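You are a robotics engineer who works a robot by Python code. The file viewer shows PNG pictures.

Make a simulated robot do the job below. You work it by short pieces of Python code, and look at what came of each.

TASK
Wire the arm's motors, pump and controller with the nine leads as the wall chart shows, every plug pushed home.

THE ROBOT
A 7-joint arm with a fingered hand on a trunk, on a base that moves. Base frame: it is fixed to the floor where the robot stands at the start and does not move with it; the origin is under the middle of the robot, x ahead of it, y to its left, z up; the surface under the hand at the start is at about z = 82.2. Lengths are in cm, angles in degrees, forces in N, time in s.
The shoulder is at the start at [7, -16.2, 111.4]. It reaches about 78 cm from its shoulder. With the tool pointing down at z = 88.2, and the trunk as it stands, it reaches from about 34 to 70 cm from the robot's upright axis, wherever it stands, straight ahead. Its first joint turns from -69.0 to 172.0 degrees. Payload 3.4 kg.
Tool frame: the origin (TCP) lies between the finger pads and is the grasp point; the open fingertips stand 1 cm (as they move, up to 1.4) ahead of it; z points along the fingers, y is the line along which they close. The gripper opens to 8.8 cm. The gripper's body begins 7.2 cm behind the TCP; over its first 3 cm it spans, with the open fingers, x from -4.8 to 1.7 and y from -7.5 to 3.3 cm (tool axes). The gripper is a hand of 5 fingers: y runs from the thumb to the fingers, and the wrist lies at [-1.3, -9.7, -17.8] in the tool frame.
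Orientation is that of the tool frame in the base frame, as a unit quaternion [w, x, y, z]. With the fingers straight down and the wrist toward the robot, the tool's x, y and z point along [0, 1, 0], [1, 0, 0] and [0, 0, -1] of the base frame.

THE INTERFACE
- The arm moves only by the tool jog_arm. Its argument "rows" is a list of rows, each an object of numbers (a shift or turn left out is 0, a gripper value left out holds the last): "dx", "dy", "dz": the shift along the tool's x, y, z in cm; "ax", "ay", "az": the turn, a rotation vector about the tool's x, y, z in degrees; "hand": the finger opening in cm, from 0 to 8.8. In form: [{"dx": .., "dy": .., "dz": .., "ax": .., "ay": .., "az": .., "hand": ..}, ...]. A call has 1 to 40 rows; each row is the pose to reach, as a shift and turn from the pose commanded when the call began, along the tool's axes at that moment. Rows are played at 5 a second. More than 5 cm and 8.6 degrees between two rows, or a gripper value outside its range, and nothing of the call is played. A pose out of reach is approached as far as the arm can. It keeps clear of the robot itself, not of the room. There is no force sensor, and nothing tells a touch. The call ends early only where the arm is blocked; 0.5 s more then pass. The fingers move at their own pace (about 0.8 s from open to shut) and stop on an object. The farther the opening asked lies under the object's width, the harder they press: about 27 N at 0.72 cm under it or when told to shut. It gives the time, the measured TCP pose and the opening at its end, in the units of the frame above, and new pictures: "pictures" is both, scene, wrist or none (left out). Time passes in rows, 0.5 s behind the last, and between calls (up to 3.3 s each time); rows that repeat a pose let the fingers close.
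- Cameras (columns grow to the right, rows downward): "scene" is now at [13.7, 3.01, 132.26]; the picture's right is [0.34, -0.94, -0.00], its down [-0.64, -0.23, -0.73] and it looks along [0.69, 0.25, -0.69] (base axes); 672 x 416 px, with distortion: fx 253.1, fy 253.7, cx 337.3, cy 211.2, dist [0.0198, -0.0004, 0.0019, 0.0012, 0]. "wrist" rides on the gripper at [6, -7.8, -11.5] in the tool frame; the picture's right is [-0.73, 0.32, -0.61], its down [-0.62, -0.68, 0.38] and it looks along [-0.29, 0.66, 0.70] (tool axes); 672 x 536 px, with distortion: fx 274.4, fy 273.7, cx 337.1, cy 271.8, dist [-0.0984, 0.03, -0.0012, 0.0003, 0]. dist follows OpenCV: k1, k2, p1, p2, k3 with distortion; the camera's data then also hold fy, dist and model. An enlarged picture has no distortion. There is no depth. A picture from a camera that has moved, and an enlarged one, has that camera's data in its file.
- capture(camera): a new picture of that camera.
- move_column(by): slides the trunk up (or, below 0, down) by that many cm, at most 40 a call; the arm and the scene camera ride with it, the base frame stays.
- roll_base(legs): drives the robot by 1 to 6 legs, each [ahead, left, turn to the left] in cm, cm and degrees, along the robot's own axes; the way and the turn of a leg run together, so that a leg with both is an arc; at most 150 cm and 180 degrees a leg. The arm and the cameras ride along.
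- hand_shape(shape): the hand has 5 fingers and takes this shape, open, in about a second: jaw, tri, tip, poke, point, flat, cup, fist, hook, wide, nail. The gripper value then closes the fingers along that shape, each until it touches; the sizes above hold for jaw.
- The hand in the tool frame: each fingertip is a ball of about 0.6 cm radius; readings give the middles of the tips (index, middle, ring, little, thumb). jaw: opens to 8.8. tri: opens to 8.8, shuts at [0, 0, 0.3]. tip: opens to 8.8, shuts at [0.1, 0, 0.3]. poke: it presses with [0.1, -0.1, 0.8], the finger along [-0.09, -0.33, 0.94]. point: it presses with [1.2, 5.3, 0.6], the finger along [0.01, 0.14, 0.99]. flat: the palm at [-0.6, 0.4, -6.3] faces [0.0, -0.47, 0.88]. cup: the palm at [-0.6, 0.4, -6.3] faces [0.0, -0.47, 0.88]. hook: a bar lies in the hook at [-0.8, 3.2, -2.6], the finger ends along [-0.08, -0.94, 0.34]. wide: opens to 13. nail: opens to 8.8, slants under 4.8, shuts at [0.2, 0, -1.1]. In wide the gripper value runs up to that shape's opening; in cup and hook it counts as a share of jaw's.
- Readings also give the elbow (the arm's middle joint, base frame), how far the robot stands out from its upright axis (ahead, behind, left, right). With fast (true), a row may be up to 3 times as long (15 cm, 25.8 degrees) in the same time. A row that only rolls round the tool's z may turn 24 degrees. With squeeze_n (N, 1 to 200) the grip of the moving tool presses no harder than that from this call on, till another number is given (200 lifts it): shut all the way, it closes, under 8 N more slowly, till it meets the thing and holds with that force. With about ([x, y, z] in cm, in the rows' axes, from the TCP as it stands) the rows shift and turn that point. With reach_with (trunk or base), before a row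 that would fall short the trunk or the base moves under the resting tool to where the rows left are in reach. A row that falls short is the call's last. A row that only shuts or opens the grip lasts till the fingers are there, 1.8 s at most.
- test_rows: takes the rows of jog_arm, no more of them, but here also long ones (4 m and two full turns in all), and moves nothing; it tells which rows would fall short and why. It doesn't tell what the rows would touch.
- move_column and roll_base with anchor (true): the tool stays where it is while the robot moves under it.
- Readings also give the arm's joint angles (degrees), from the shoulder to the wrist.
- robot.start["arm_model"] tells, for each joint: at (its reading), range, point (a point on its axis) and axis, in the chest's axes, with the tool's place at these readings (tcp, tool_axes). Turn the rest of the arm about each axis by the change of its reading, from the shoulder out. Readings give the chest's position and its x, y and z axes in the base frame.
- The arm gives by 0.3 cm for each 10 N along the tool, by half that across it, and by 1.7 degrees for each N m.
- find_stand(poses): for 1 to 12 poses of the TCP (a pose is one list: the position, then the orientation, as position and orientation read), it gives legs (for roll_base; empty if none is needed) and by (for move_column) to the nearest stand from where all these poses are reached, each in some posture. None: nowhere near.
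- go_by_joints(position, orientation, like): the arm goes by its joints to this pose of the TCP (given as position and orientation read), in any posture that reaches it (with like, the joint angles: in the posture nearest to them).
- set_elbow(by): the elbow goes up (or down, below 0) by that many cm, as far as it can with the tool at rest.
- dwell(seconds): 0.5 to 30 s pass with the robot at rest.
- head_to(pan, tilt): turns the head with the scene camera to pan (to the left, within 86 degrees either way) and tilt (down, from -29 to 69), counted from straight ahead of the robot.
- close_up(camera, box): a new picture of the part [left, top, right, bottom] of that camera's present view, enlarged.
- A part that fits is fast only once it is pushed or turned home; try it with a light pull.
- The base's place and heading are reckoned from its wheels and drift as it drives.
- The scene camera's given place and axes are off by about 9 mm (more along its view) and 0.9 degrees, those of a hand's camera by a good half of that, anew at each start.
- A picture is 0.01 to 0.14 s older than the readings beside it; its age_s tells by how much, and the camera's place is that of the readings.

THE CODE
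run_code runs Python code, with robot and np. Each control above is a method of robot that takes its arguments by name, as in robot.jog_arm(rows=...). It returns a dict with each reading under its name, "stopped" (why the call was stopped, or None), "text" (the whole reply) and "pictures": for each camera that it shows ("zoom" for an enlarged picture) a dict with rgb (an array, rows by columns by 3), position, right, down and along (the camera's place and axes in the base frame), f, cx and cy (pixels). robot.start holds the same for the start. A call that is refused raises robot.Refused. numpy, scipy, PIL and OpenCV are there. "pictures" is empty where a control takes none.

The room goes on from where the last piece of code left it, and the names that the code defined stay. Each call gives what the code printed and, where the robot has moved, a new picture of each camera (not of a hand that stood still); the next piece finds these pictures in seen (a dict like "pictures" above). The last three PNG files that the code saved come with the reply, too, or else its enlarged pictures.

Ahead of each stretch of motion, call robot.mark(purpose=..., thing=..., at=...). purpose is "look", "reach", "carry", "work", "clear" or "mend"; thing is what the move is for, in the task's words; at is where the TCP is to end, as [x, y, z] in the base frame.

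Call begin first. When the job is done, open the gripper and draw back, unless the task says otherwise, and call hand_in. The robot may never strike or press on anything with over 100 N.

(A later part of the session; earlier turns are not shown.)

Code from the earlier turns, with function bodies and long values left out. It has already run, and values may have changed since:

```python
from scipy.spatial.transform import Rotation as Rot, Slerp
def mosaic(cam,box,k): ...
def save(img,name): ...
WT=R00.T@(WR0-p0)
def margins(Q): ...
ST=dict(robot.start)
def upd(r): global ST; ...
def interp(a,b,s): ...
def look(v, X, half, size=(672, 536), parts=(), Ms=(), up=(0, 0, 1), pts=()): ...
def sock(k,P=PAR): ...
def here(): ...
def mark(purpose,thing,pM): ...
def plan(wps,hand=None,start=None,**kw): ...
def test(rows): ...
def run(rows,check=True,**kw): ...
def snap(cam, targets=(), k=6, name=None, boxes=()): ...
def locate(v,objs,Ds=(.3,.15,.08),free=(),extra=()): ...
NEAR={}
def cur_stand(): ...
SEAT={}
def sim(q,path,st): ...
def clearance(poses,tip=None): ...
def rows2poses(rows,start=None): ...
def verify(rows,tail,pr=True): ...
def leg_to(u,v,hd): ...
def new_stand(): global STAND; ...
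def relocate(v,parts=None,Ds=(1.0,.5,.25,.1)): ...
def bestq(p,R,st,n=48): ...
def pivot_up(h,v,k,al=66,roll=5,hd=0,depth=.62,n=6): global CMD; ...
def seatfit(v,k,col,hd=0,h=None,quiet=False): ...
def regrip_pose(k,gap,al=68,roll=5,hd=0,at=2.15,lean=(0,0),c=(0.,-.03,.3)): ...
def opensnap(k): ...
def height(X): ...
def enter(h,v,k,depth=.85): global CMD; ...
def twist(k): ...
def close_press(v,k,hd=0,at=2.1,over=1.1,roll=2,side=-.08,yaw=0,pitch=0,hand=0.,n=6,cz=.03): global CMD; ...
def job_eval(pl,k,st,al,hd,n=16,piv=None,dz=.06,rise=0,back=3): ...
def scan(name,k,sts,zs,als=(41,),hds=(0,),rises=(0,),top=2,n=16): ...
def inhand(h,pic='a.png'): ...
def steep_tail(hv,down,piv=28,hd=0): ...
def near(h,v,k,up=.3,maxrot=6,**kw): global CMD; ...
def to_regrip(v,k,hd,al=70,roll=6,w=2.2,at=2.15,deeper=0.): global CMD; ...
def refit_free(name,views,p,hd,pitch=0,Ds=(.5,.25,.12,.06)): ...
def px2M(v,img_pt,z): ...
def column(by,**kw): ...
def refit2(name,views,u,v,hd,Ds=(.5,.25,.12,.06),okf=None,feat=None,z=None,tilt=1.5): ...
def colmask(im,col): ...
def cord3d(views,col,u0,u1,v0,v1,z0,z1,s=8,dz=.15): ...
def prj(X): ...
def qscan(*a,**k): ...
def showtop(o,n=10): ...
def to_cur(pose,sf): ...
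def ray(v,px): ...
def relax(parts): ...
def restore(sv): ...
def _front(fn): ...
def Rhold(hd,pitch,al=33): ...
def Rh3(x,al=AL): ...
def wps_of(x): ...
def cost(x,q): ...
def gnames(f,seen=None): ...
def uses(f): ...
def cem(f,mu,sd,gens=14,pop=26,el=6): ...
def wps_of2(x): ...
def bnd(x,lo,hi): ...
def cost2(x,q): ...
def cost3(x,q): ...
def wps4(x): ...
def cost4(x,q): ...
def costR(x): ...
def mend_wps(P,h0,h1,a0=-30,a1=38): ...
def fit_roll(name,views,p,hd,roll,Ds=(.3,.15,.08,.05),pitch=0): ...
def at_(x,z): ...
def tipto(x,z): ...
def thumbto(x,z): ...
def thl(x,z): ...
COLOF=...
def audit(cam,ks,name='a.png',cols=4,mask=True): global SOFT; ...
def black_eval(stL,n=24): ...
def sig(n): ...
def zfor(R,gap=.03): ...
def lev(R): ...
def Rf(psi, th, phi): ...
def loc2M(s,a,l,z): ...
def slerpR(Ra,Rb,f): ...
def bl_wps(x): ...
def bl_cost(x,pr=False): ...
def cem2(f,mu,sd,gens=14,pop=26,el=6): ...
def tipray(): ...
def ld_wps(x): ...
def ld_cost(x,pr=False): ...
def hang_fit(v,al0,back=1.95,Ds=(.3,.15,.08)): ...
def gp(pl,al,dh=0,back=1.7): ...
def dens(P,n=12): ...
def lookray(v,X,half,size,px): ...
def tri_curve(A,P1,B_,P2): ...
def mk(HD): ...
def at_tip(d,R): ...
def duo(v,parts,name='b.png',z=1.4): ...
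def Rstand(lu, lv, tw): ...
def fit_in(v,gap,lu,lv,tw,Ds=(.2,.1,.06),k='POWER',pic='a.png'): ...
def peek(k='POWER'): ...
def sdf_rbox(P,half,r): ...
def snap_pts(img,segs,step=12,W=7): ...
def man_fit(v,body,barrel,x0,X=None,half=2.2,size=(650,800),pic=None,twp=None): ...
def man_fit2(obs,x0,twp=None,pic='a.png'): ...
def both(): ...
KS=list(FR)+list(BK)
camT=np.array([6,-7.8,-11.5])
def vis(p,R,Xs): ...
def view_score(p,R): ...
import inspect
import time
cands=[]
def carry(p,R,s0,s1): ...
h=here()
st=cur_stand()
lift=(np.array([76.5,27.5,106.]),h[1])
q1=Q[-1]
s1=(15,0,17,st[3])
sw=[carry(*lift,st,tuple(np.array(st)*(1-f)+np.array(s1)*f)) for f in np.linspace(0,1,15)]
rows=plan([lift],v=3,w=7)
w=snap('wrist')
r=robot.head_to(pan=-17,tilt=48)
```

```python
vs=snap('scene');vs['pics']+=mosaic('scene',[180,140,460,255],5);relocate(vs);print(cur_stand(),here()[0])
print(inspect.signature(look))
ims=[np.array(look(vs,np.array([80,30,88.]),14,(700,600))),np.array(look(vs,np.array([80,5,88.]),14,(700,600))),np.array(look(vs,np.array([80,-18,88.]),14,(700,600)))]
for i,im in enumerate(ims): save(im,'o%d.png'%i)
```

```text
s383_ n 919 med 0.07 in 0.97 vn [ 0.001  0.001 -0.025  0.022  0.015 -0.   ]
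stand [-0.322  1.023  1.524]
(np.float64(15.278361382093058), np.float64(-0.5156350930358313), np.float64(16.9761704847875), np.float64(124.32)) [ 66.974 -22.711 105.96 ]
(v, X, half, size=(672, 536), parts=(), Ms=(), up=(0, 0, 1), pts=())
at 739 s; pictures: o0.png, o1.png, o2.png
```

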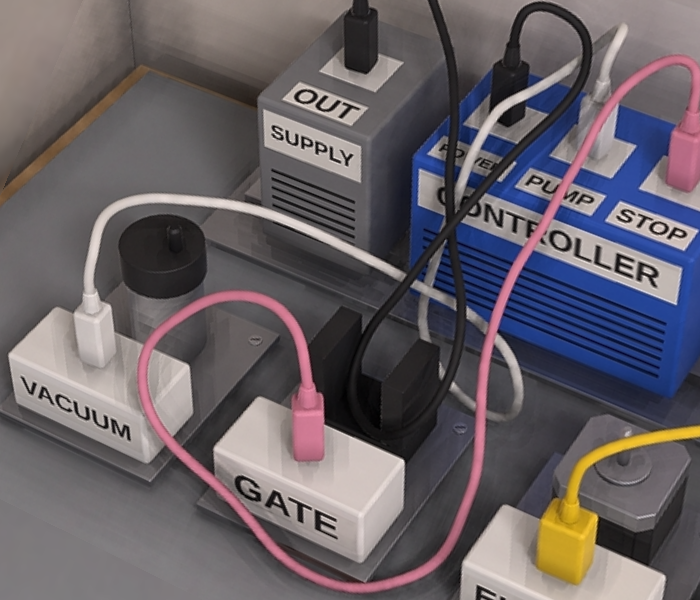

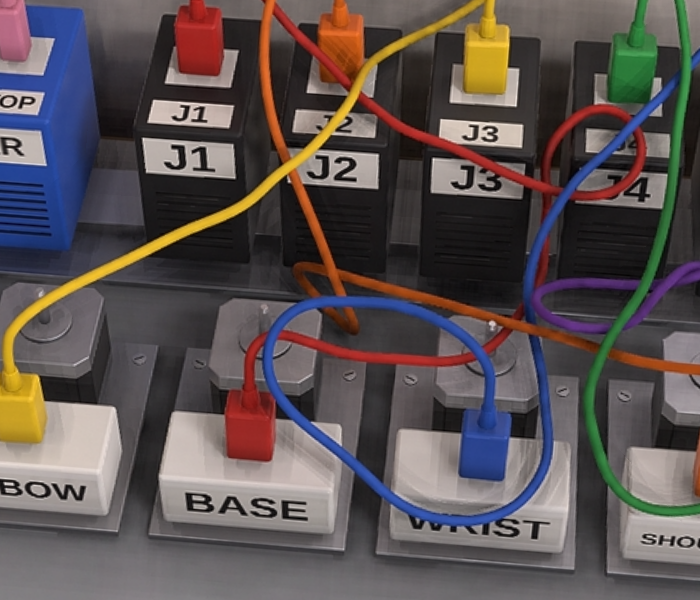

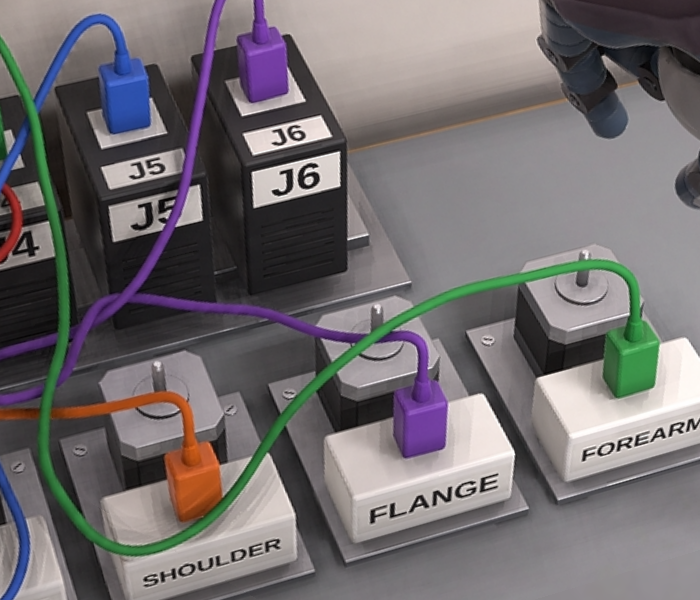

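```python
audit('wrist',['FOREARM','FLANGE','SHOULDER','WRIST','J6','J5','J4','BASE'],'a.png',4,False)
audit('scene',['FOREARM','FLANGE','SHOULDER','WRIST','BASE','ELBOW','GATE','VACUUM'],'b.png',4,False)
```

```text
w384_ n 42 med 0.17 in 1.00 vn [ 0.008 -0.003  0.009  0.003 -0.015 -0.01 ]
== FOREARM gap 0.037 centred 0.074 off [0.04 0.02] lean [-1.2 -2.2] dist 36 elev 54 n 87
w385_ n 44 med 0.21 in 1.00 vn [ 0.02   0.003  0.006  0.013 -0.028 -0.013]
== FLANGE gap -0.091 centred 0.015 off [0.07 0.01] lean [-1.   0.3] dist 34 elev 57 n 89
w386_ n 41 med 0.14 in 1.00 vn [ 0.024  0.009  0.006  0.023 -0.031 -0.026]
== SHOULDER gap 0.019 centred 0.026 off [-0.    0.01] lean [-0.1 -0.6] dist 35 elev 54 n 74
w387_ n 37 med 0.14 in 1.00 vn [ 0.024  0.022  0.015  0.044 -0.035 -0.023]
== WRIST gap -0.021 centred 0.009 off [0.02 0.02] lean [0.  1.1] dist 39 elev 48 n 84
w388_ n 98 med 0.08 in 1.00 vn [ 0.004 -0.013  0.026  0.009 -0.04  -0.027]
== J6 gap 0.011 centred 0.033 off [0.03 0.02] lean [ 2.  -1.1] dist 42 elev 34 n 97
w389_ n 86 med 0.08 in 1.00 vn [ 0.013 -0.004  0.029  0.018 -0.042 -0.021]
== J5 gap 0.018 centred 0.033 off [ 0.02 -0.01] lean [2.2 1.8] dist 42 elev 33 n 96
w390_ n 60 med 0.07 in 1.00 vn [ 0.015 -0.008  0.03   0.024 -0.046 -0.025]
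== J4 gap 0.011 centred 0.025 off [0.02 0.  ] lean [1.1 0.5] dist 43 elev 32 n 70
w391_ n 39 med 0.30 in 1.00 vn [ 0.019  0.02   0.026  0.07  -0.032 -0.026]
== BASE gap 0.046 centred 0.053 off [0.01 0.  ] lean [-0.6  1.5] dist 43 elev 41 n 82
s392_ n 43 med 0.11 in 0.98 vn [-0.006  0.007  0.002  0.022  0.017  0.007]
== FOREARM gap 0.081 centred 0.086 off [0.02 0.03] lean [-0.9 -2.4] dist 79 elev 48 n 88
s393_ n 44 med 0.08 in 1.00 vn [-0.006  0.005  0.001  0.019  0.02   0.008]
== FLANGE gap 0.036 centred 0.044 off [0.01 0.  ] lean [ 0.1 -0.3] dist 77 elev 50 n 90
s394_ n 42 med 0.06 in 0.98 vn [-0.007  0.005 -0.     0.02   0.026  0.006]
== SHOULDER gap 0.055 centred 0.063 off [0.01 0.01] lean [ 0.5 -1.6] dist 75 elev 52 n 83
s395_ n 43 med 0.08 in 0.98 vn [-0.004  0.007 -0.002  0.019  0.02   0.016]
== WRIST gap 0.019 centred 0.024 off [0.   0.01] lean [0.3 0.6] dist 74 elev 52 n 91
s396_ n 42 med 0.06 in 1.00 vn [-0.004  0.001 -0.002  0.004  0.022  0.008]
== BASE gap 0.071 centred 0.079 off [ 0.01 -0.01] lean [-0.   1.7] dist 75 elev 52 n 89
s397_ n 44 med 0.04 in 1.00 vn [-0.004  0.001  0.     0.007  0.016  0.002]
== ELBOW gap 0.060 centred 0.071 off [0.   0.01] lean [ 0.4 -0. ] dist 76 elev 51 n 89
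s398_ n 40 med 0.09 in 1.00 vn [ 0.     0.003 -0.002  0.007  0.003  0.01 ]
== GATE gap 0.063 centred 0.065 off [0. 0.] lean [0.1 0.2] dist 79 elev 48 n 75
s399_ n 41 med 0.06 in 1.00 vn [-0.005  0.001  0.001  0.006  0.016  0.017]
== VACUUM gap 0.131 centred 0.136 off [-0.    0.01] lean [0.9 0.7] dist 83 elev 45 n 70
at 739 s; pictures: a.png, b.png
```

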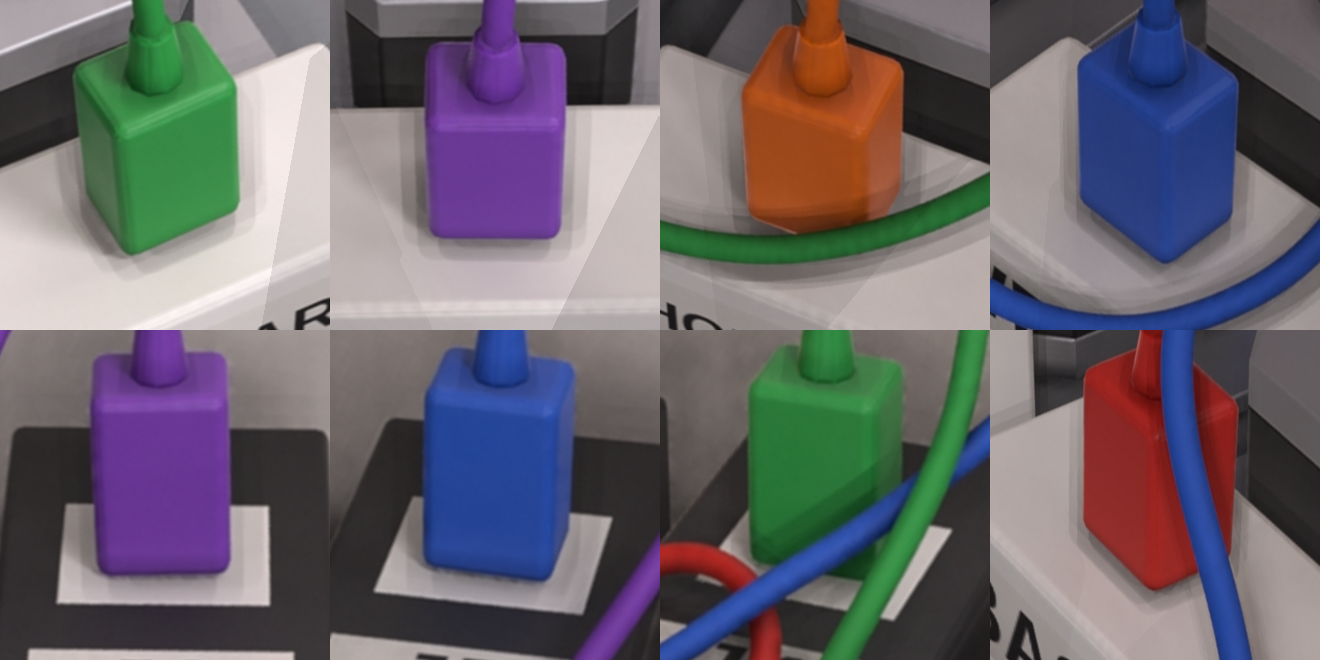

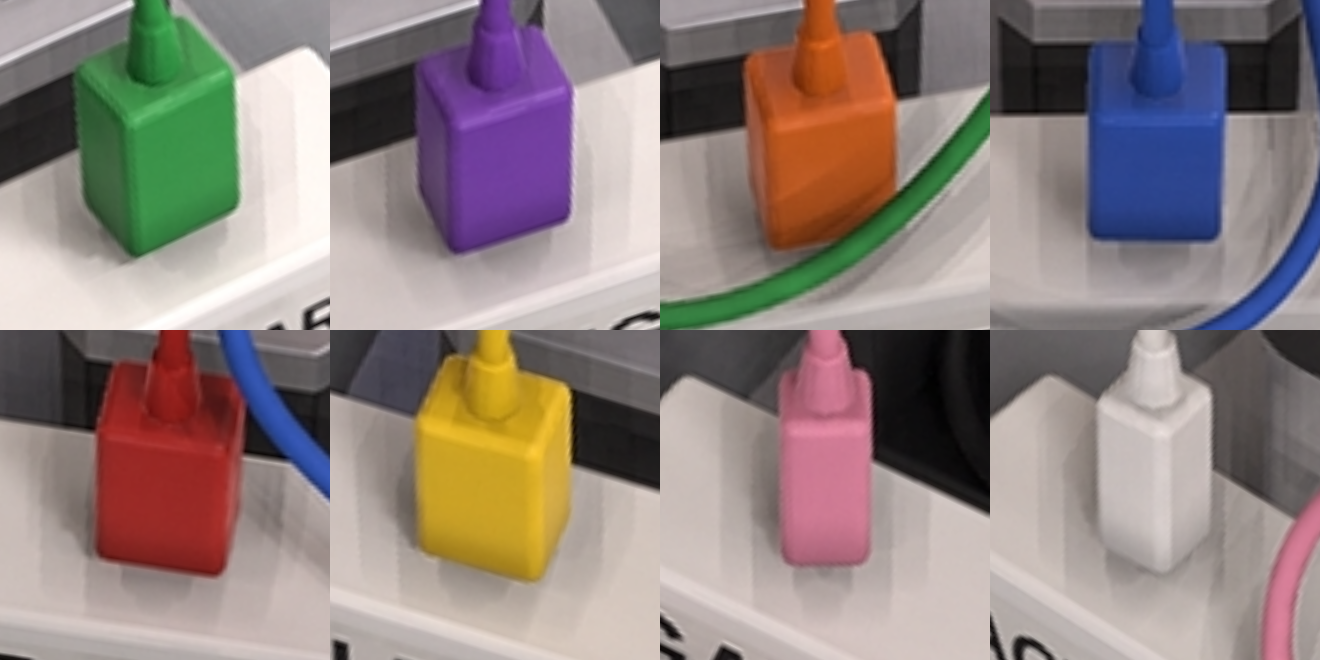

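```python
t0=time.time()
wt=np.full(18,.6)
for k,x in dict(VACUUM=4,FOREARM=3,POWER=2,PUMP=2,GATE=1.5,SHOULDER=1,ELBOW=1,BASE=1).items(): wt[KS.index(k)]=x
need=[KS.index(k) for k in('VACUUM','FOREARM','POWER','PUMP','GATE')]
h=here();q=np.array(ST['joint angles']);st=cur_stand()
rg=np.random.default_rng(6);c2=[]
N=0
while time.time()-t0<45:
    R=Rf(rg.uniform(-50,50),rg.uniform(15,65),rg.uniform(-40,110))
    o=np.array([rg.uniform(42,54),rg.uniform(-10,20),rg.uniform(91.6,93)]);p=o-R@camT
    if p[2]<87.5 or p[0]>63.5 or (p+R@WT)[2]<91: continue
    N+=1
    s,ok,o=view_score(p,R)
    if ok[need].all(): c2.append((s-np.degrees(Rot.from_matrix(h[1].T@R).magnitude())*.03,s,p,R,ok,o))
c2.sort(key=lambda c:-c[0]);print(N,len(c2))
out=[]
for c in c2[:40]:
    p,R=c[2],c[3];Q,E,er=sim(q,[interp(h,(p,R),f) for f in np.linspace(0,1,14)],st)
    out.append((margins(Q).min(),c[1],Q[-1].round(),p,R,c[5],E[-1],c[4]))
out.sort(key=lambda c:-min(c[0],18)*.4-c[1])
for c in out[:8]: print(np.round(c[0]),round(c[1],1),c[2],c[3].round(1),c[4][:,2].round(2),c[5].round(1),c[6].round(),(c[3]+c[4]@WT).round(),[k for k,x in zip(KS,c[7]) if not x])
```

```text
43408 291
10.0 17.4 [-20.  37. -11. 122.  -6. -29.  26.] [61.8 -7.5 88. ] [ 0.54  0.12 -0.84] [47.3 -7.9 92.4] [ 26. -33. 100.] [ 46. -16.  98.] ['SHOULDER', 'J3', 'J4', 'J5', 'J6']
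9.0 17.5 [-17.  26. -12. 119. -20. -26.  37.] [63.  -4.2 88.3] [ 0.6   0.18 -0.78] [48.4 -3.7 91.9] [ 25. -28.  97.] [ 46. -12.  96.] ['WRIST', 'SHOULDER', 'J3', 'J4', 'J5', 'J6']
7.0 18.2 [-25.  18.  -1. 121. -20. -11.  28.] [61.8 -7.2 91.1] [ 0.73  0.18 -0.66] [46.7 -6.4 92.2] [ 20. -26.  97.] [ 44. -15.  96.] ['SHOULDER', 'J4', 'J5', 'J6']
7.0 18.2 [ -9.  19. -30. 117. -48. -44.  59.] [61.4  2.9 88.1] [ 0.62  0.13 -0.78] [47.   5.6 91.9] [ 27. -23.  95.] [44. -3. 96.] ['WRIST', 'SHOULDER', 'J3', 'J4', 'J5', 'J6']
6.0 18.1 [  2.  14. -43. 107. -63. -58.  71.] [63.2  8.4 89.9] [ 0.71  0.06 -0.7 ] [48.8 12.6 92. ] [ 32. -18.  94.] [44.  5. 95.] ['BASE', 'WRIST', 'J2', 'J3', 'J4', 'J5', 'J6']
5.0 18.3 [ -2.  18. -41. 115. -54. -60.  66.] [61.2  5.4 89. ] [ 0.63  0.06 -0.78] [47.2  9.7 92.9] [ 30. -21.  94.] [43.  2. 97.] ['WRIST', 'SHOULDER', 'J3', 'J4', 'J5', 'J6']
6.0 17.9 [-15.  18. -21. 120. -45. -35.  55.] [61.7  0.7 89.8] [ 0.66  0.17 -0.74] [47.   2.9 92.8] [ 24. -23.  95.] [44. -6. 96.] ['WRIST', 'SHOULDER', 'J3', 'J4', 'J5', 'J6']
7.0 17.5 [-21.  18. -10. 120. -30. -21.  40.] [61.5 -2.8 89.4] [ 0.66  0.2  -0.72] [46.6 -1.9 92. ] [ 22. -25.  96.] [ 44. -11.  96.] ['WRIST', 'SHOULDER', 'J3', 'J4', 'J5', 'J6']
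at 739 s; pictures: none, as the robot has not moved
```

```python
c=out[3];p,R=c[3],c[4]
box=np.array([[x,y,z] for x in(-4.8,2) for y in(-3,3) for z in(-10.9,.8)]);print((p+box@R.T).min(0),(p+box@R.T).max(0))
rows=plan([(p,R)],v=3.5,w=7);print(len(rows),clearance(rows2poses(rows)).min())
if verify(rows,[(p,R)]):
    mark('look','check every plug is pushed home',p);run(rows)
    w=snap('wrist');save(w['pics'][0]['rgb'],'w.png')
```

```text
[51.945 -3.767 85.501] [65.345  5.603 98.634]
12 2.502967494595424
   [-15.  79.  16. 130.  47. -66.  30.]
   [ -2.  64. -10. 137.  19. -68.  43.]
   [ -4.  43. -22. 135. -10. -64.  45.]
   [ -8.  24. -29. 122. -39. -49.  54.]
end [-10.  19. -29. 117. -48. -44.  59.] margin 6.0 max step 6.0
every row is in reach
t 742.4 M [61.664  2.948 88.05 ] w 2.33 q [-8.8, 19.5, -30.2, 116.5, -47.5, -44.0, 59.3] chest z 124.31 tips [-0.07, 1.6, 0.23] [0.11, -1.83, 0.17]
at 742 s; pictures: scene, wrist, w.png
```

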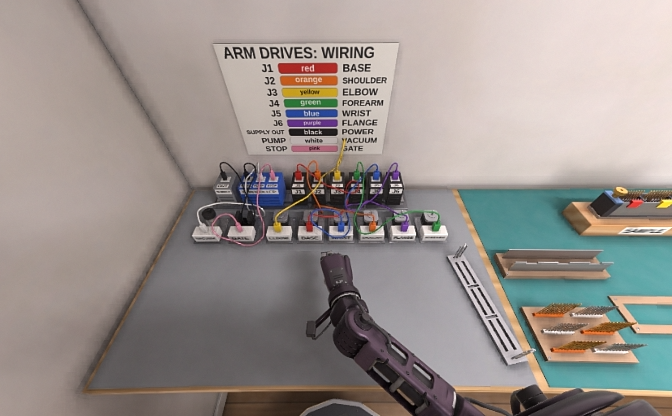

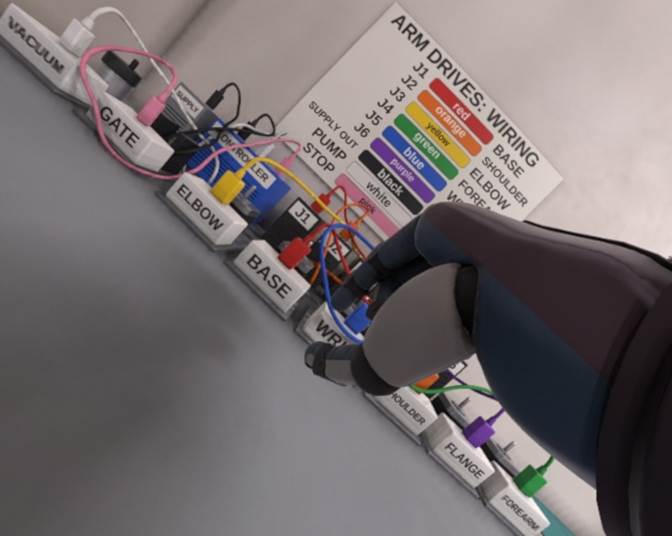

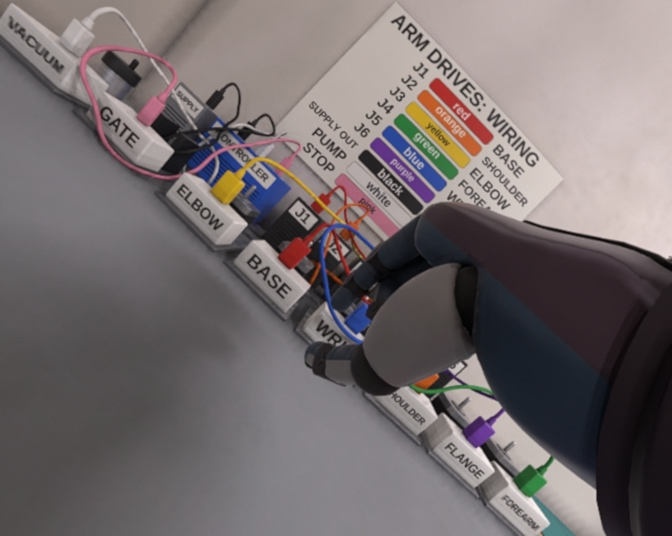

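```python
audit('wrist',['VACUUM','GATE','ELBOW','BASE','WRIST','FLANGE','FOREARM','J1'],'a.png',4,False)
audit('wrist',['OUT','POWER','PUMP','STOP'],'b.png',4,False)
```

```text
VACUUM fail TypeError("'numpy.ndarray' object is not callable")
GATE fail TypeError("'numpy.ndarray' object is not callable")
ELBOW fail TypeError("'numpy.ndarray' object is not callable")
BASE fail TypeError("'numpy.ndarray' object is not callable")
WRIST fail TypeError("'numpy.ndarray' object is not callable")
FLANGE fail TypeError("'numpy.ndarray' object is not callable")
FOREARM fail TypeError("'numpy.ndarray' object is not callable")
J1 fail TypeError("'numpy.ndarray' object is not callable")
OUT fail TypeError("'numpy.ndarray' object is not callable")
POWER fail TypeError("'numpy.ndarray' object is not callable")
PUMP fail TypeError("'numpy.ndarray' object is not callable")
STOP fail TypeError("'numpy.ndarray' object is not callable")
at 742 s; pictures: a.png, b.png
```

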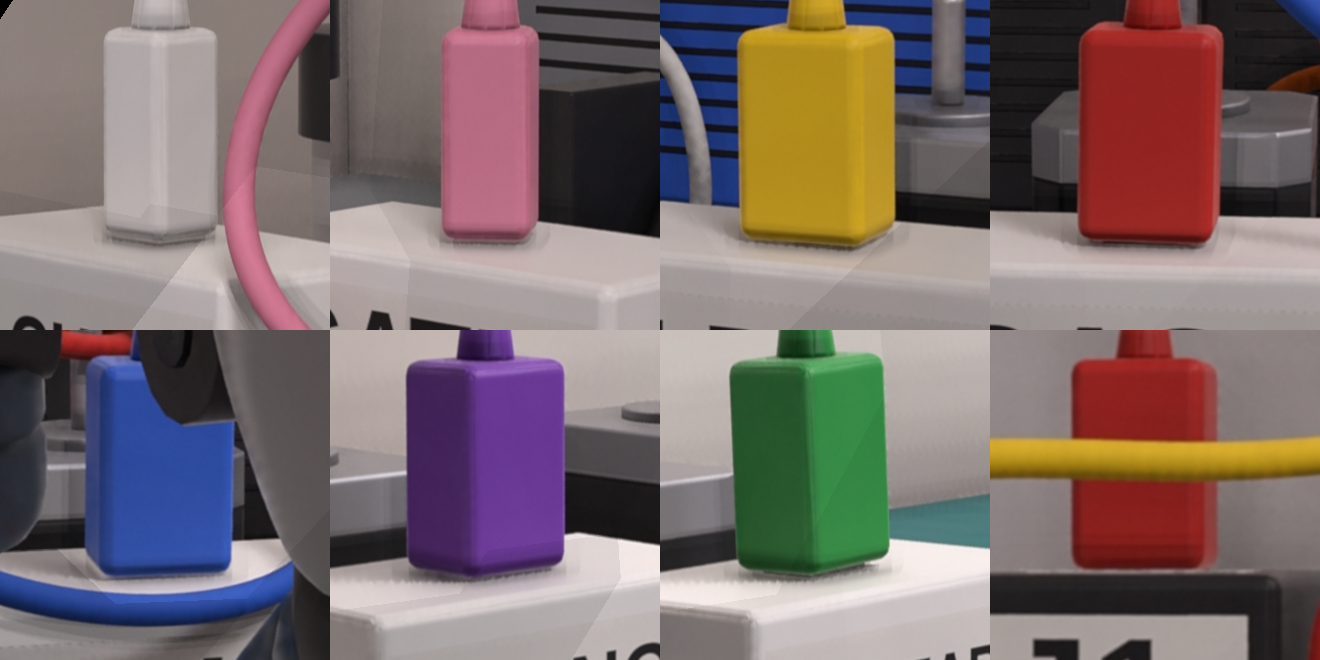

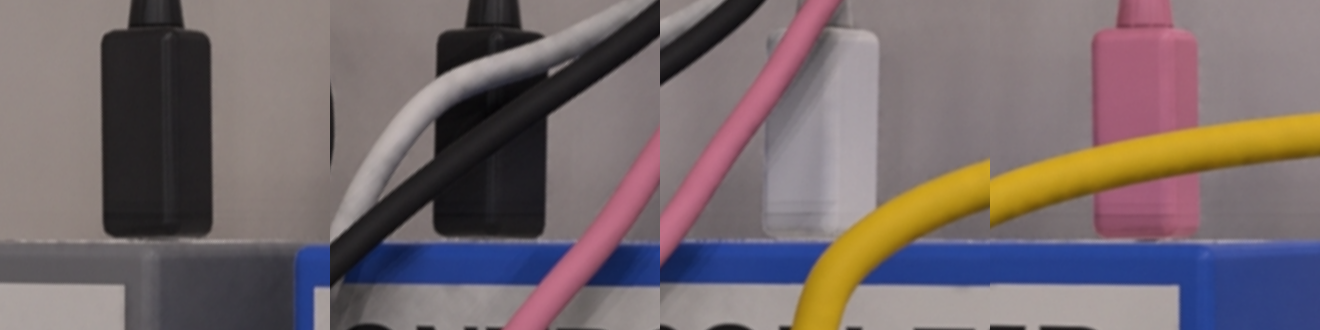

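```python
import traceback,gc,types
k='FOREARM';s=sock(k);vv=snap('wrist',[s+[0,0,1.2],s+[-1.5,2.5,-1],s+[-1.5,-2.5,-1]],k=6)
try:
    vv['hide']=[SEAT[k].body];Ms=locate(vv,NEAR[k],(.3,.12,.05));vv['hide']=[]
    gp,Mb=seatfit(vv,k,COLOF[k],0,quiet=True)
except Exception: traceback.print_exc()
print([o for o in gc.get_objects() if isinstance(o,types.FunctionType) and o.__name__=='box' and o.__globals__ is globals()])
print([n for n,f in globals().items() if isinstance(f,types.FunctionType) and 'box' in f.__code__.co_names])
```

```text
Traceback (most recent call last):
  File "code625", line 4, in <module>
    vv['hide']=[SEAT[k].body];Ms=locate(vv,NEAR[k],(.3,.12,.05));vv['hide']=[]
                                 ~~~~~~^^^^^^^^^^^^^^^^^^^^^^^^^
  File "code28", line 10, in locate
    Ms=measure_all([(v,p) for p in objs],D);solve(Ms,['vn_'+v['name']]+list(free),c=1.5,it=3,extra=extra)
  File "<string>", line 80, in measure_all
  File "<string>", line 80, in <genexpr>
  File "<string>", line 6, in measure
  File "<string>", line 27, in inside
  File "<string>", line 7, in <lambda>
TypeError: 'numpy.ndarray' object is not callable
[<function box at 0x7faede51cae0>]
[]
at 742 s; pictures: 2659_zoom.png, 2660_zoom.png, 2661_zoom.png
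```

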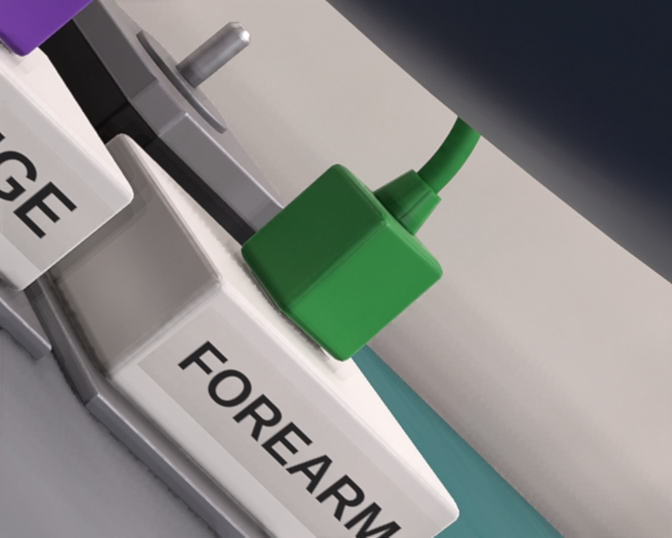

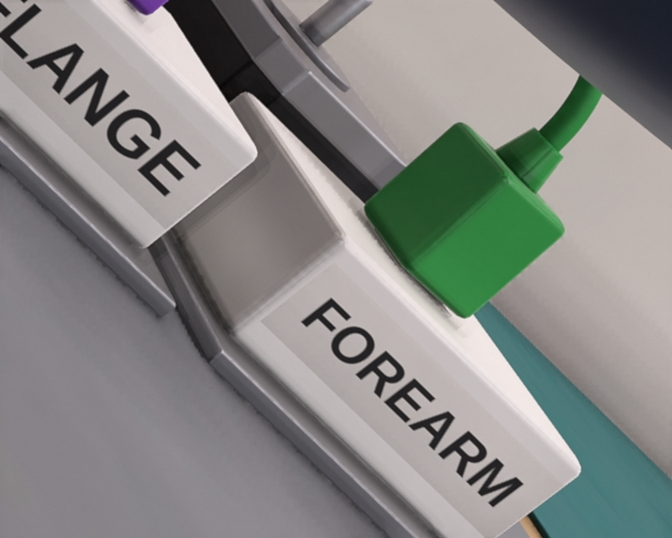

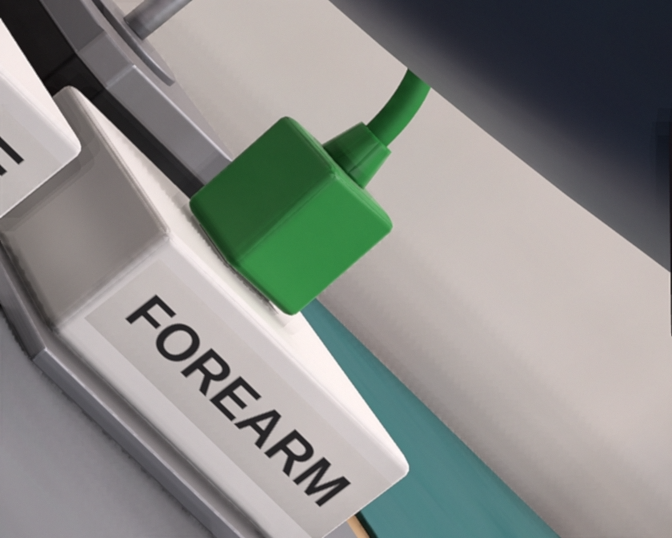

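```python
box=[o for o in gc.get_objects() if isinstance(o,types.FunctionType) and o.__name__=='box' and o.__globals__ is globals()][0]
audit('wrist',['VACUUM','GATE','ELBOW','BASE','WRIST','FLANGE','FOREARM','J1'],'a.png',4,False)
audit('wrist',['OUT','POWER','PUMP','STOP'],'b.png',4,False)
ims=[]
for k in ['VACUUM','GATE','ELBOW','BASE','FLANGE','FOREARM']:
    s=sock(k);vv=snap('wrist',[s+[0,0,.3]],k=6);ims.append(np.array(look(vv,s+[0,0,.15],1.2,(440,240))))
save(np.vstack([np.hstack(ims[:3]),np.hstack(ims[3:])]),'c.png')
```

```text
w414_ n 34 med 0.50 in 1.00 vn [ 0.001 -0.046  0.012  0.032 -0.026 -0.022]
== VACUUM gap -0.112 centred -0.112 off [-0.01  0.  ] lean [-0.2 -1.3] dist 43 elev 8 n 80
w415_ n 35 med 0.58 in 1.00 vn [-0.014 -0.072  0.024  0.023 -0.045 -0.019]
== GATE gap -0.007 centred -0.007 off [-0.01  0.01] lean [0.4 0.5] dist 36 elev 10 n 79
w416_ n 43 med 0.73 in 0.98 vn [-0.028 -0.084  0.028  0.001 -0.077 -0.035]
== ELBOW gap -0.011 centred -0.010 off [-0.    0.02] lean [ 0.5 -0.4] dist 30 elev 12 n 98
w417_ n 41 med 0.69 in 1.00 vn [-0.025 -0.086  0.016  0.007 -0.083 -0.049]
== BASE gap -0.008 centred -0.004 off [ 0.02 -0.01] lean [-0.1  1. ] dist 28 elev 13 n 98
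w418_ n 17 med 0.60 in 1.00 vn [-0.036 -0.109  0.033 -0.053 -0.042 -0.063]
== WRIST gap -0.022 centred -0.019 off [ 0.01 -0.02] lean [1.2 0.5] dist 28 elev 12 n 85
w419_ n 38 med 0.43 in 0.89 vn [-0.076 -0.031  0.037 -0.039 -0.03  -0.107]
== FLANGE gap -0.015 centred -0.015 off [0. 0.] lean [-0.2  0.1] dist 37 elev 10 n 95
w420_ n 29 med 0.39 in 1.00 vn [-0.055 -0.016  0.027 -0.051 -0.024 -0.102]
== FOREARM gap 0.032 centred 0.033 off [0.03 0.02] lean [-0.9 -2.3] dist 43 elev 8 n 93
w421_ n 52 med 0.17 in 0.98 vn [-0.007 -0.08   0.044  0.039 -0.068 -0.088]
== J1 gap -0.005 centred -0.005 off [0.01 0.01] lean [0.1 0. ] dist 43 elev 1 n 72
w422_ n 20 med 0.16 in 0.95 vn [ 0.     0.     0.045  0.064 -0.057  0.   ]
== OUT gap 0.051 centred 0.051 off [-0.05  0.08] lean [-2.2 -2.6] dist 52 elev 1 n 84
w423_ n 8 med 0.34 in 0.88 vn [ 0.    -0.     0.052  0.066 -0.061 -0.001]
== POWER gap 0.039 centred 0.039 off [-0.03  0.08] lean [-2.8 -0.3] dist 48 elev 1 n 68
w424_ n 8 med 0.31 in 1.00 vn [ 0.    -0.     0.057  0.058 -0.067 -0.   ]
== PUMP gap 0.012 centred 0.012 off [-0.03  0.05] lean [2.2 1.7] dist 47 elev 1 n 90
w425_ n 5 med 0.26 in 1.00 vn [ 0.001 -0.     0.067  0.057 -0.079 -0.   ]
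== STOP gap 0.030 centred 0.030 off [-0.05  0.1 ] lean [-0.4 -0.8] dist 45 elev 1 n 67
at 742 s; pictures: a.png, b.png, c.png
```

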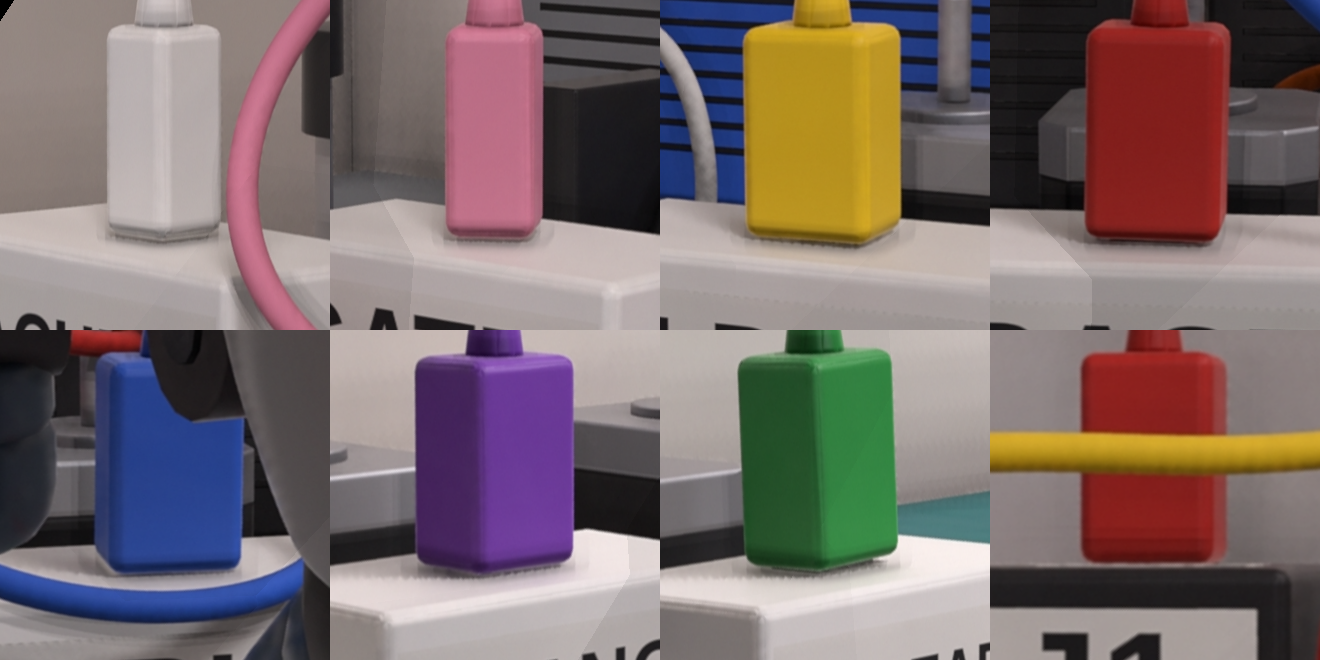

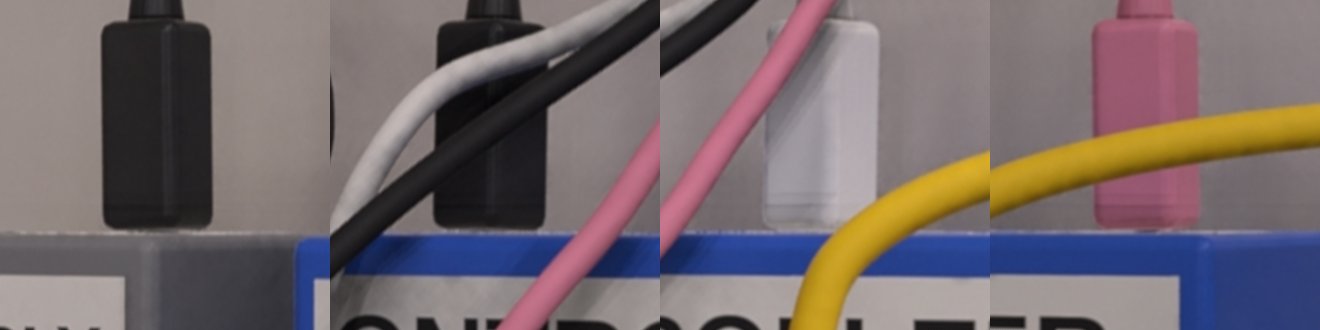

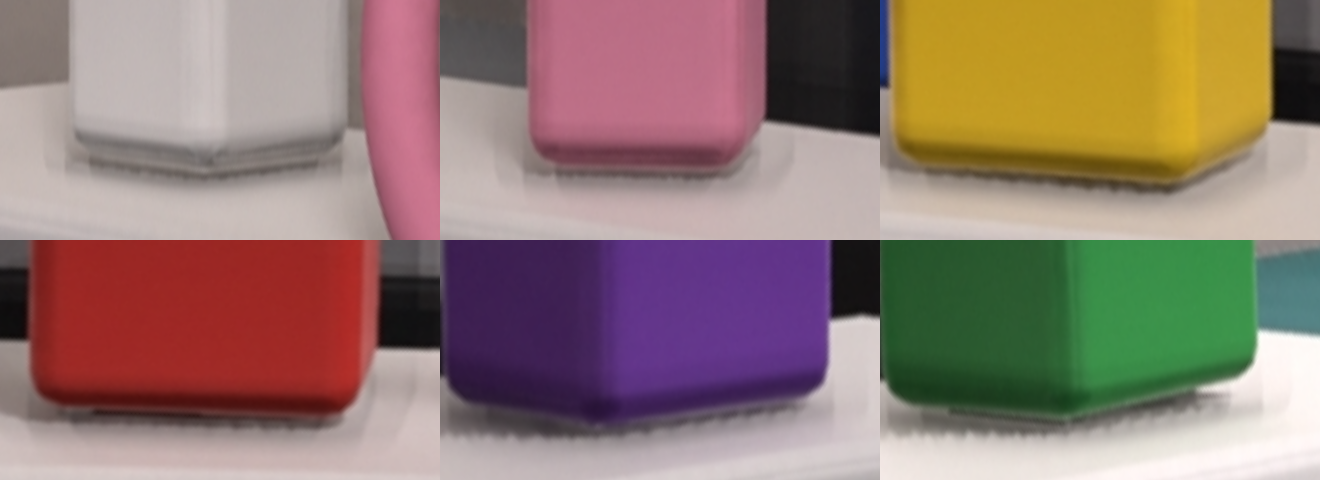

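```python
h=here();q=np.array(ST['joint angles']);st=cur_stand();opts=[]
for pe in [(56,-8,98),(57,-12,98),(55,-15,97),(58,-6,98)]:
  for Re in (h[1],Rf(5,35,20),Rf(0,40,10)):
    e=(np.array(pe,float),Re);Q,E,er=sim(q,[interp(h,e,f) for f in np.linspace(0,1,10)],st);opts.append((margins(Q).min(),e));print(pe,margins(Q).min().round(),Q[-1].round(),round(np.degrees(Rot.from_matrix(h[1].T@Re).magnitude())))
```

```text
(56, -8, 98) -4.0 [-28.  42. -15. 148. -34. -53.  60.] 0
(56, -8, 98) 4.0 [-35.  38. -15. 140. -66. -37.  69.] 21
(56, -8, 98) 2.0 [-31.  30. -19. 142. -60. -48.  63.] 14
(57, -12, 98) -2.0 [-37.  48.  -4. 146. -32. -46.  68.] 0
(57, -12, 98) 6.0 [-41.  40.  -4. 138. -67. -31.  78.] 21
(57, -12, 98) 2.0 [-36.  35.  -9. 142. -57. -44.  70.] 14
(55, -15, 97) -0.0 [-51.  47.   6. 144. -40. -38.  76.] 0
(55, -15, 97) 8.0 [-50.  36.   5. 136. -83. -24.  95.] 21
(55, -15, 97) 3.0 [-46.  35.  -2. 141. -65. -38.  81.] 14
(58, -6, 98) -1.0 [-20.  39. -19. 145. -31. -56.  55.] 0
(58, -6, 98) 6.0 [-26.  37. -19. 138. -60. -39.  62.] 21
(58, -6, 98) 4.0 [-23.  28. -22. 140. -56. -50.  58.] 14
at 742 s; pictures: none, as the robot has not moved
```

```python
e=(np.array([57.5,-9,97.]),Rf(5,33,20))
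rows=plan([e],v=3,w=6,hand=(8.8,0.1,.9));print(len(rows),[r.get('hand') for r in rows])
if verify(rows,[e]):
    mark('clear','wired board: open the hand and draw back',e[0]);run(rows)
vs=snap('scene');vs['pics']+=mosaic('scene',[180,120,460,255],4)
save(np.array(look(vs,np.array([80,22,90.]),24,(1100,760))),'o0.png');save(np.array(look(vs,np.array([80,-10,90.]),24,(1100,760))),'o1.png')
```

```text
8 [2.53, 3.54, 4.55, 5.57, 6.58, 7.59, 8.6, 8.8]
   [-10.  21. -29. 118. -48. -44.  60.]
   [-21.  30. -23. 128. -57. -39.  64.]
   [-33.  36. -12. 134. -71. -32.  75.]
end [-34.  36. -11. 135. -72. -32.  76.] margin 9.0 max step 3.0
every row is in reach
t 744.3 M [57.308 -9.12  96.99 ] w 8.14 q [-34.1, 36.4, -12.1, 134.8, -72.5, -32.2, 75.9] chest z 124.31 tips [0.01, 4.88, 0.19] [-0.04, -5.05, 0.16]
at 745 s; pictures: scene, wrist, o0.png, o1.png
```

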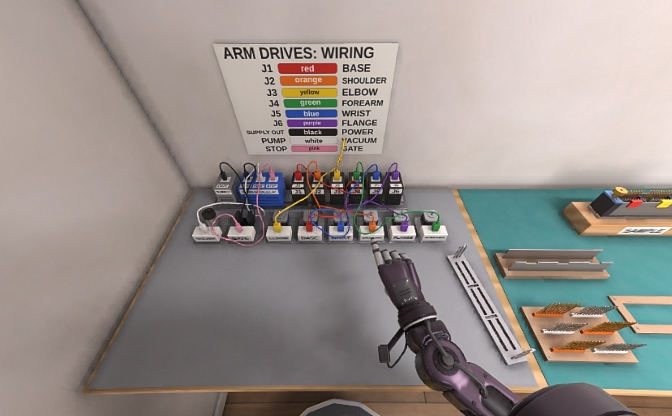

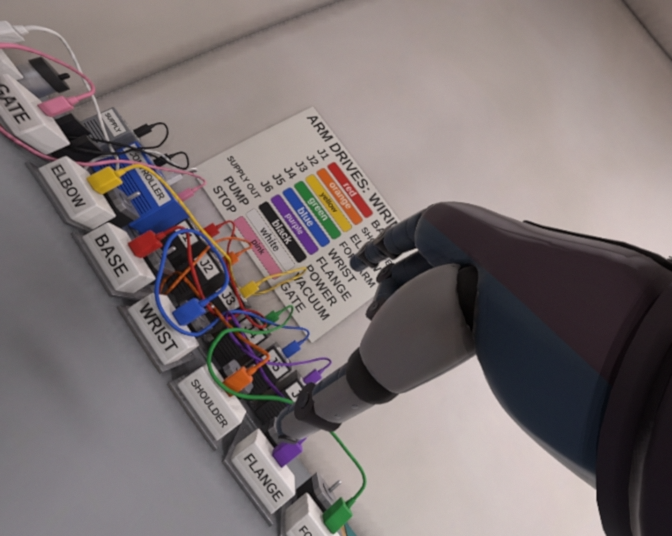

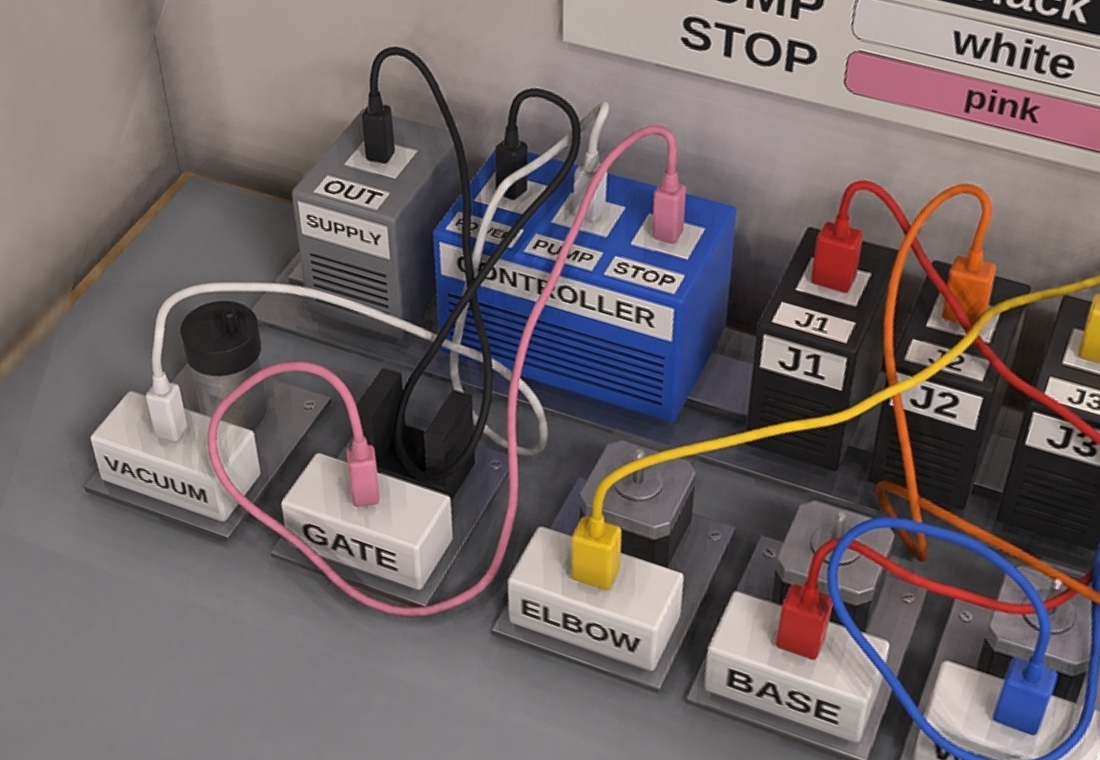

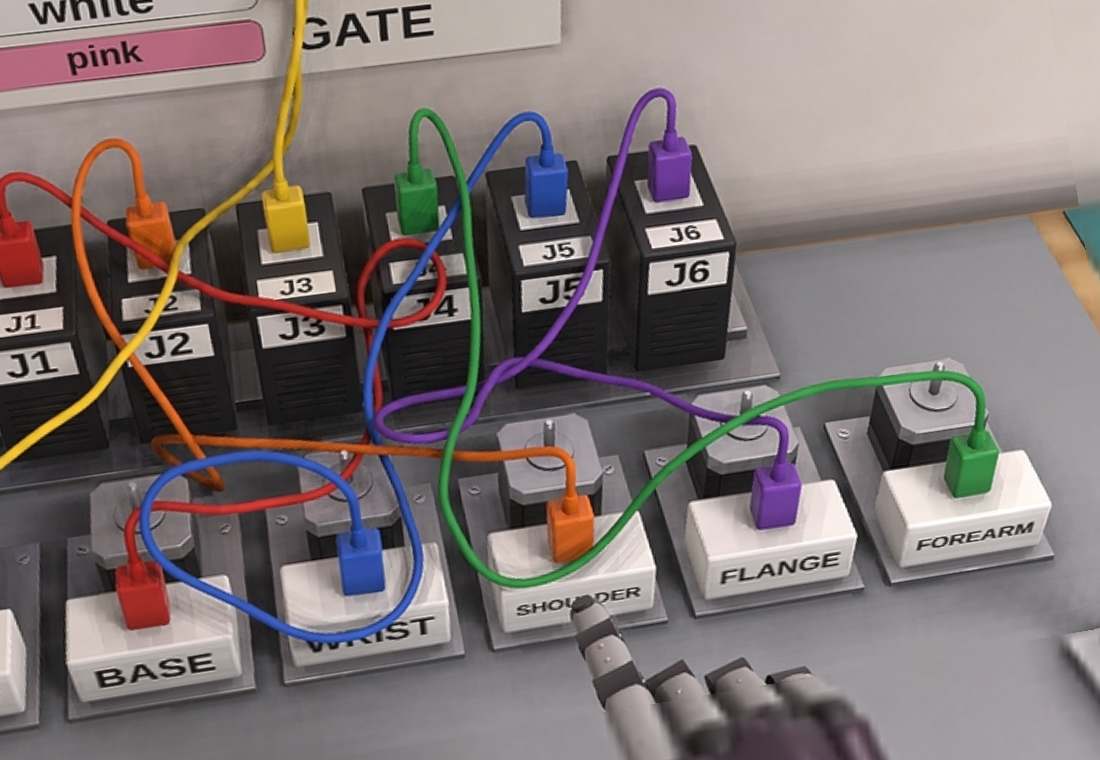

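```python
audit('wrist',['SHOULDER','WRIST','FLANGE','FOREARM','J2','J3','J5','J6'],'a.png',4,False)
```

```text
w433_ n 42 med 0.63 in 1.00 vn [-0.009 -0.09   0.003 -0.035 -0.041 -0.074]
== SHOULDER gap -0.026 centred -0.026 off [0.   0.02] lean [ 0.1 -0.6] dist 33 elev 17 n 79
w434_ n 41 med 0.50 in 1.00 vn [-0.01  -0.066  0.004 -0.03  -0.036 -0.047]
== WRIST gap -0.035 centred -0.031 off [0.01 0.  ] lean [0.3 0.7] dist 34 elev 17 n 97
w435_ n 41 med 0.38 in 1.00 vn [-0.037 -0.086  0.022 -0.058 -0.024 -0.091]
== FLANGE gap -0.003 centred 0.001 off [ 0.01 -0.01] lean [ 0.3 -0.1] dist 35 elev 16 n 77
w436_ n 17 med 0.55 in 1.00 vn [-0.041 -0.071  0.022 -0.07  -0.    -0.095]
== FOREARM gap 0.033 centred 0.040 off [0.04 0.02] lean [-1.  -1.9] dist 39 elev 14 n 96
w437_ n 47 med 0.13 in 0.98 vn [ 0.015 -0.064  0.023 -0.009 -0.028 -0.1  ]
== J2 gap 0.032 centred 0.032 off [0.   0.01] lean [-0.9 -1.7] dist 50 elev 5 n 47
w438_ n 50 med 0.21 in 0.96 vn [ 0.006 -0.075  0.029 -0.022 -0.026 -0.105]
== J3 gap -0.008 centred -0.007 off [0.01 0.01] lean [-1.4 -0.5] dist 48 elev 5 n 89
w439_ n 70 med 0.16 in 1.00 vn [-0.016 -0.08   0.034 -0.032 -0.028 -0.113]
== J5 gap -0.003 centred -0.002 off [ 0.01 -0.02] lean [-1.6  1.6] dist 48 elev 5 n 94
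w440_ n 32 med 0.17 in 0.97 vn [-0.018 -0.077  0.033 -0.036 -0.041 -0.113]
== J6 gap 0.001 centred 0.002 off [0.01 0.03] lean [-0.8 -1. ] dist 49 elev 5 n 70
at 754 s; pictures: a.png
```

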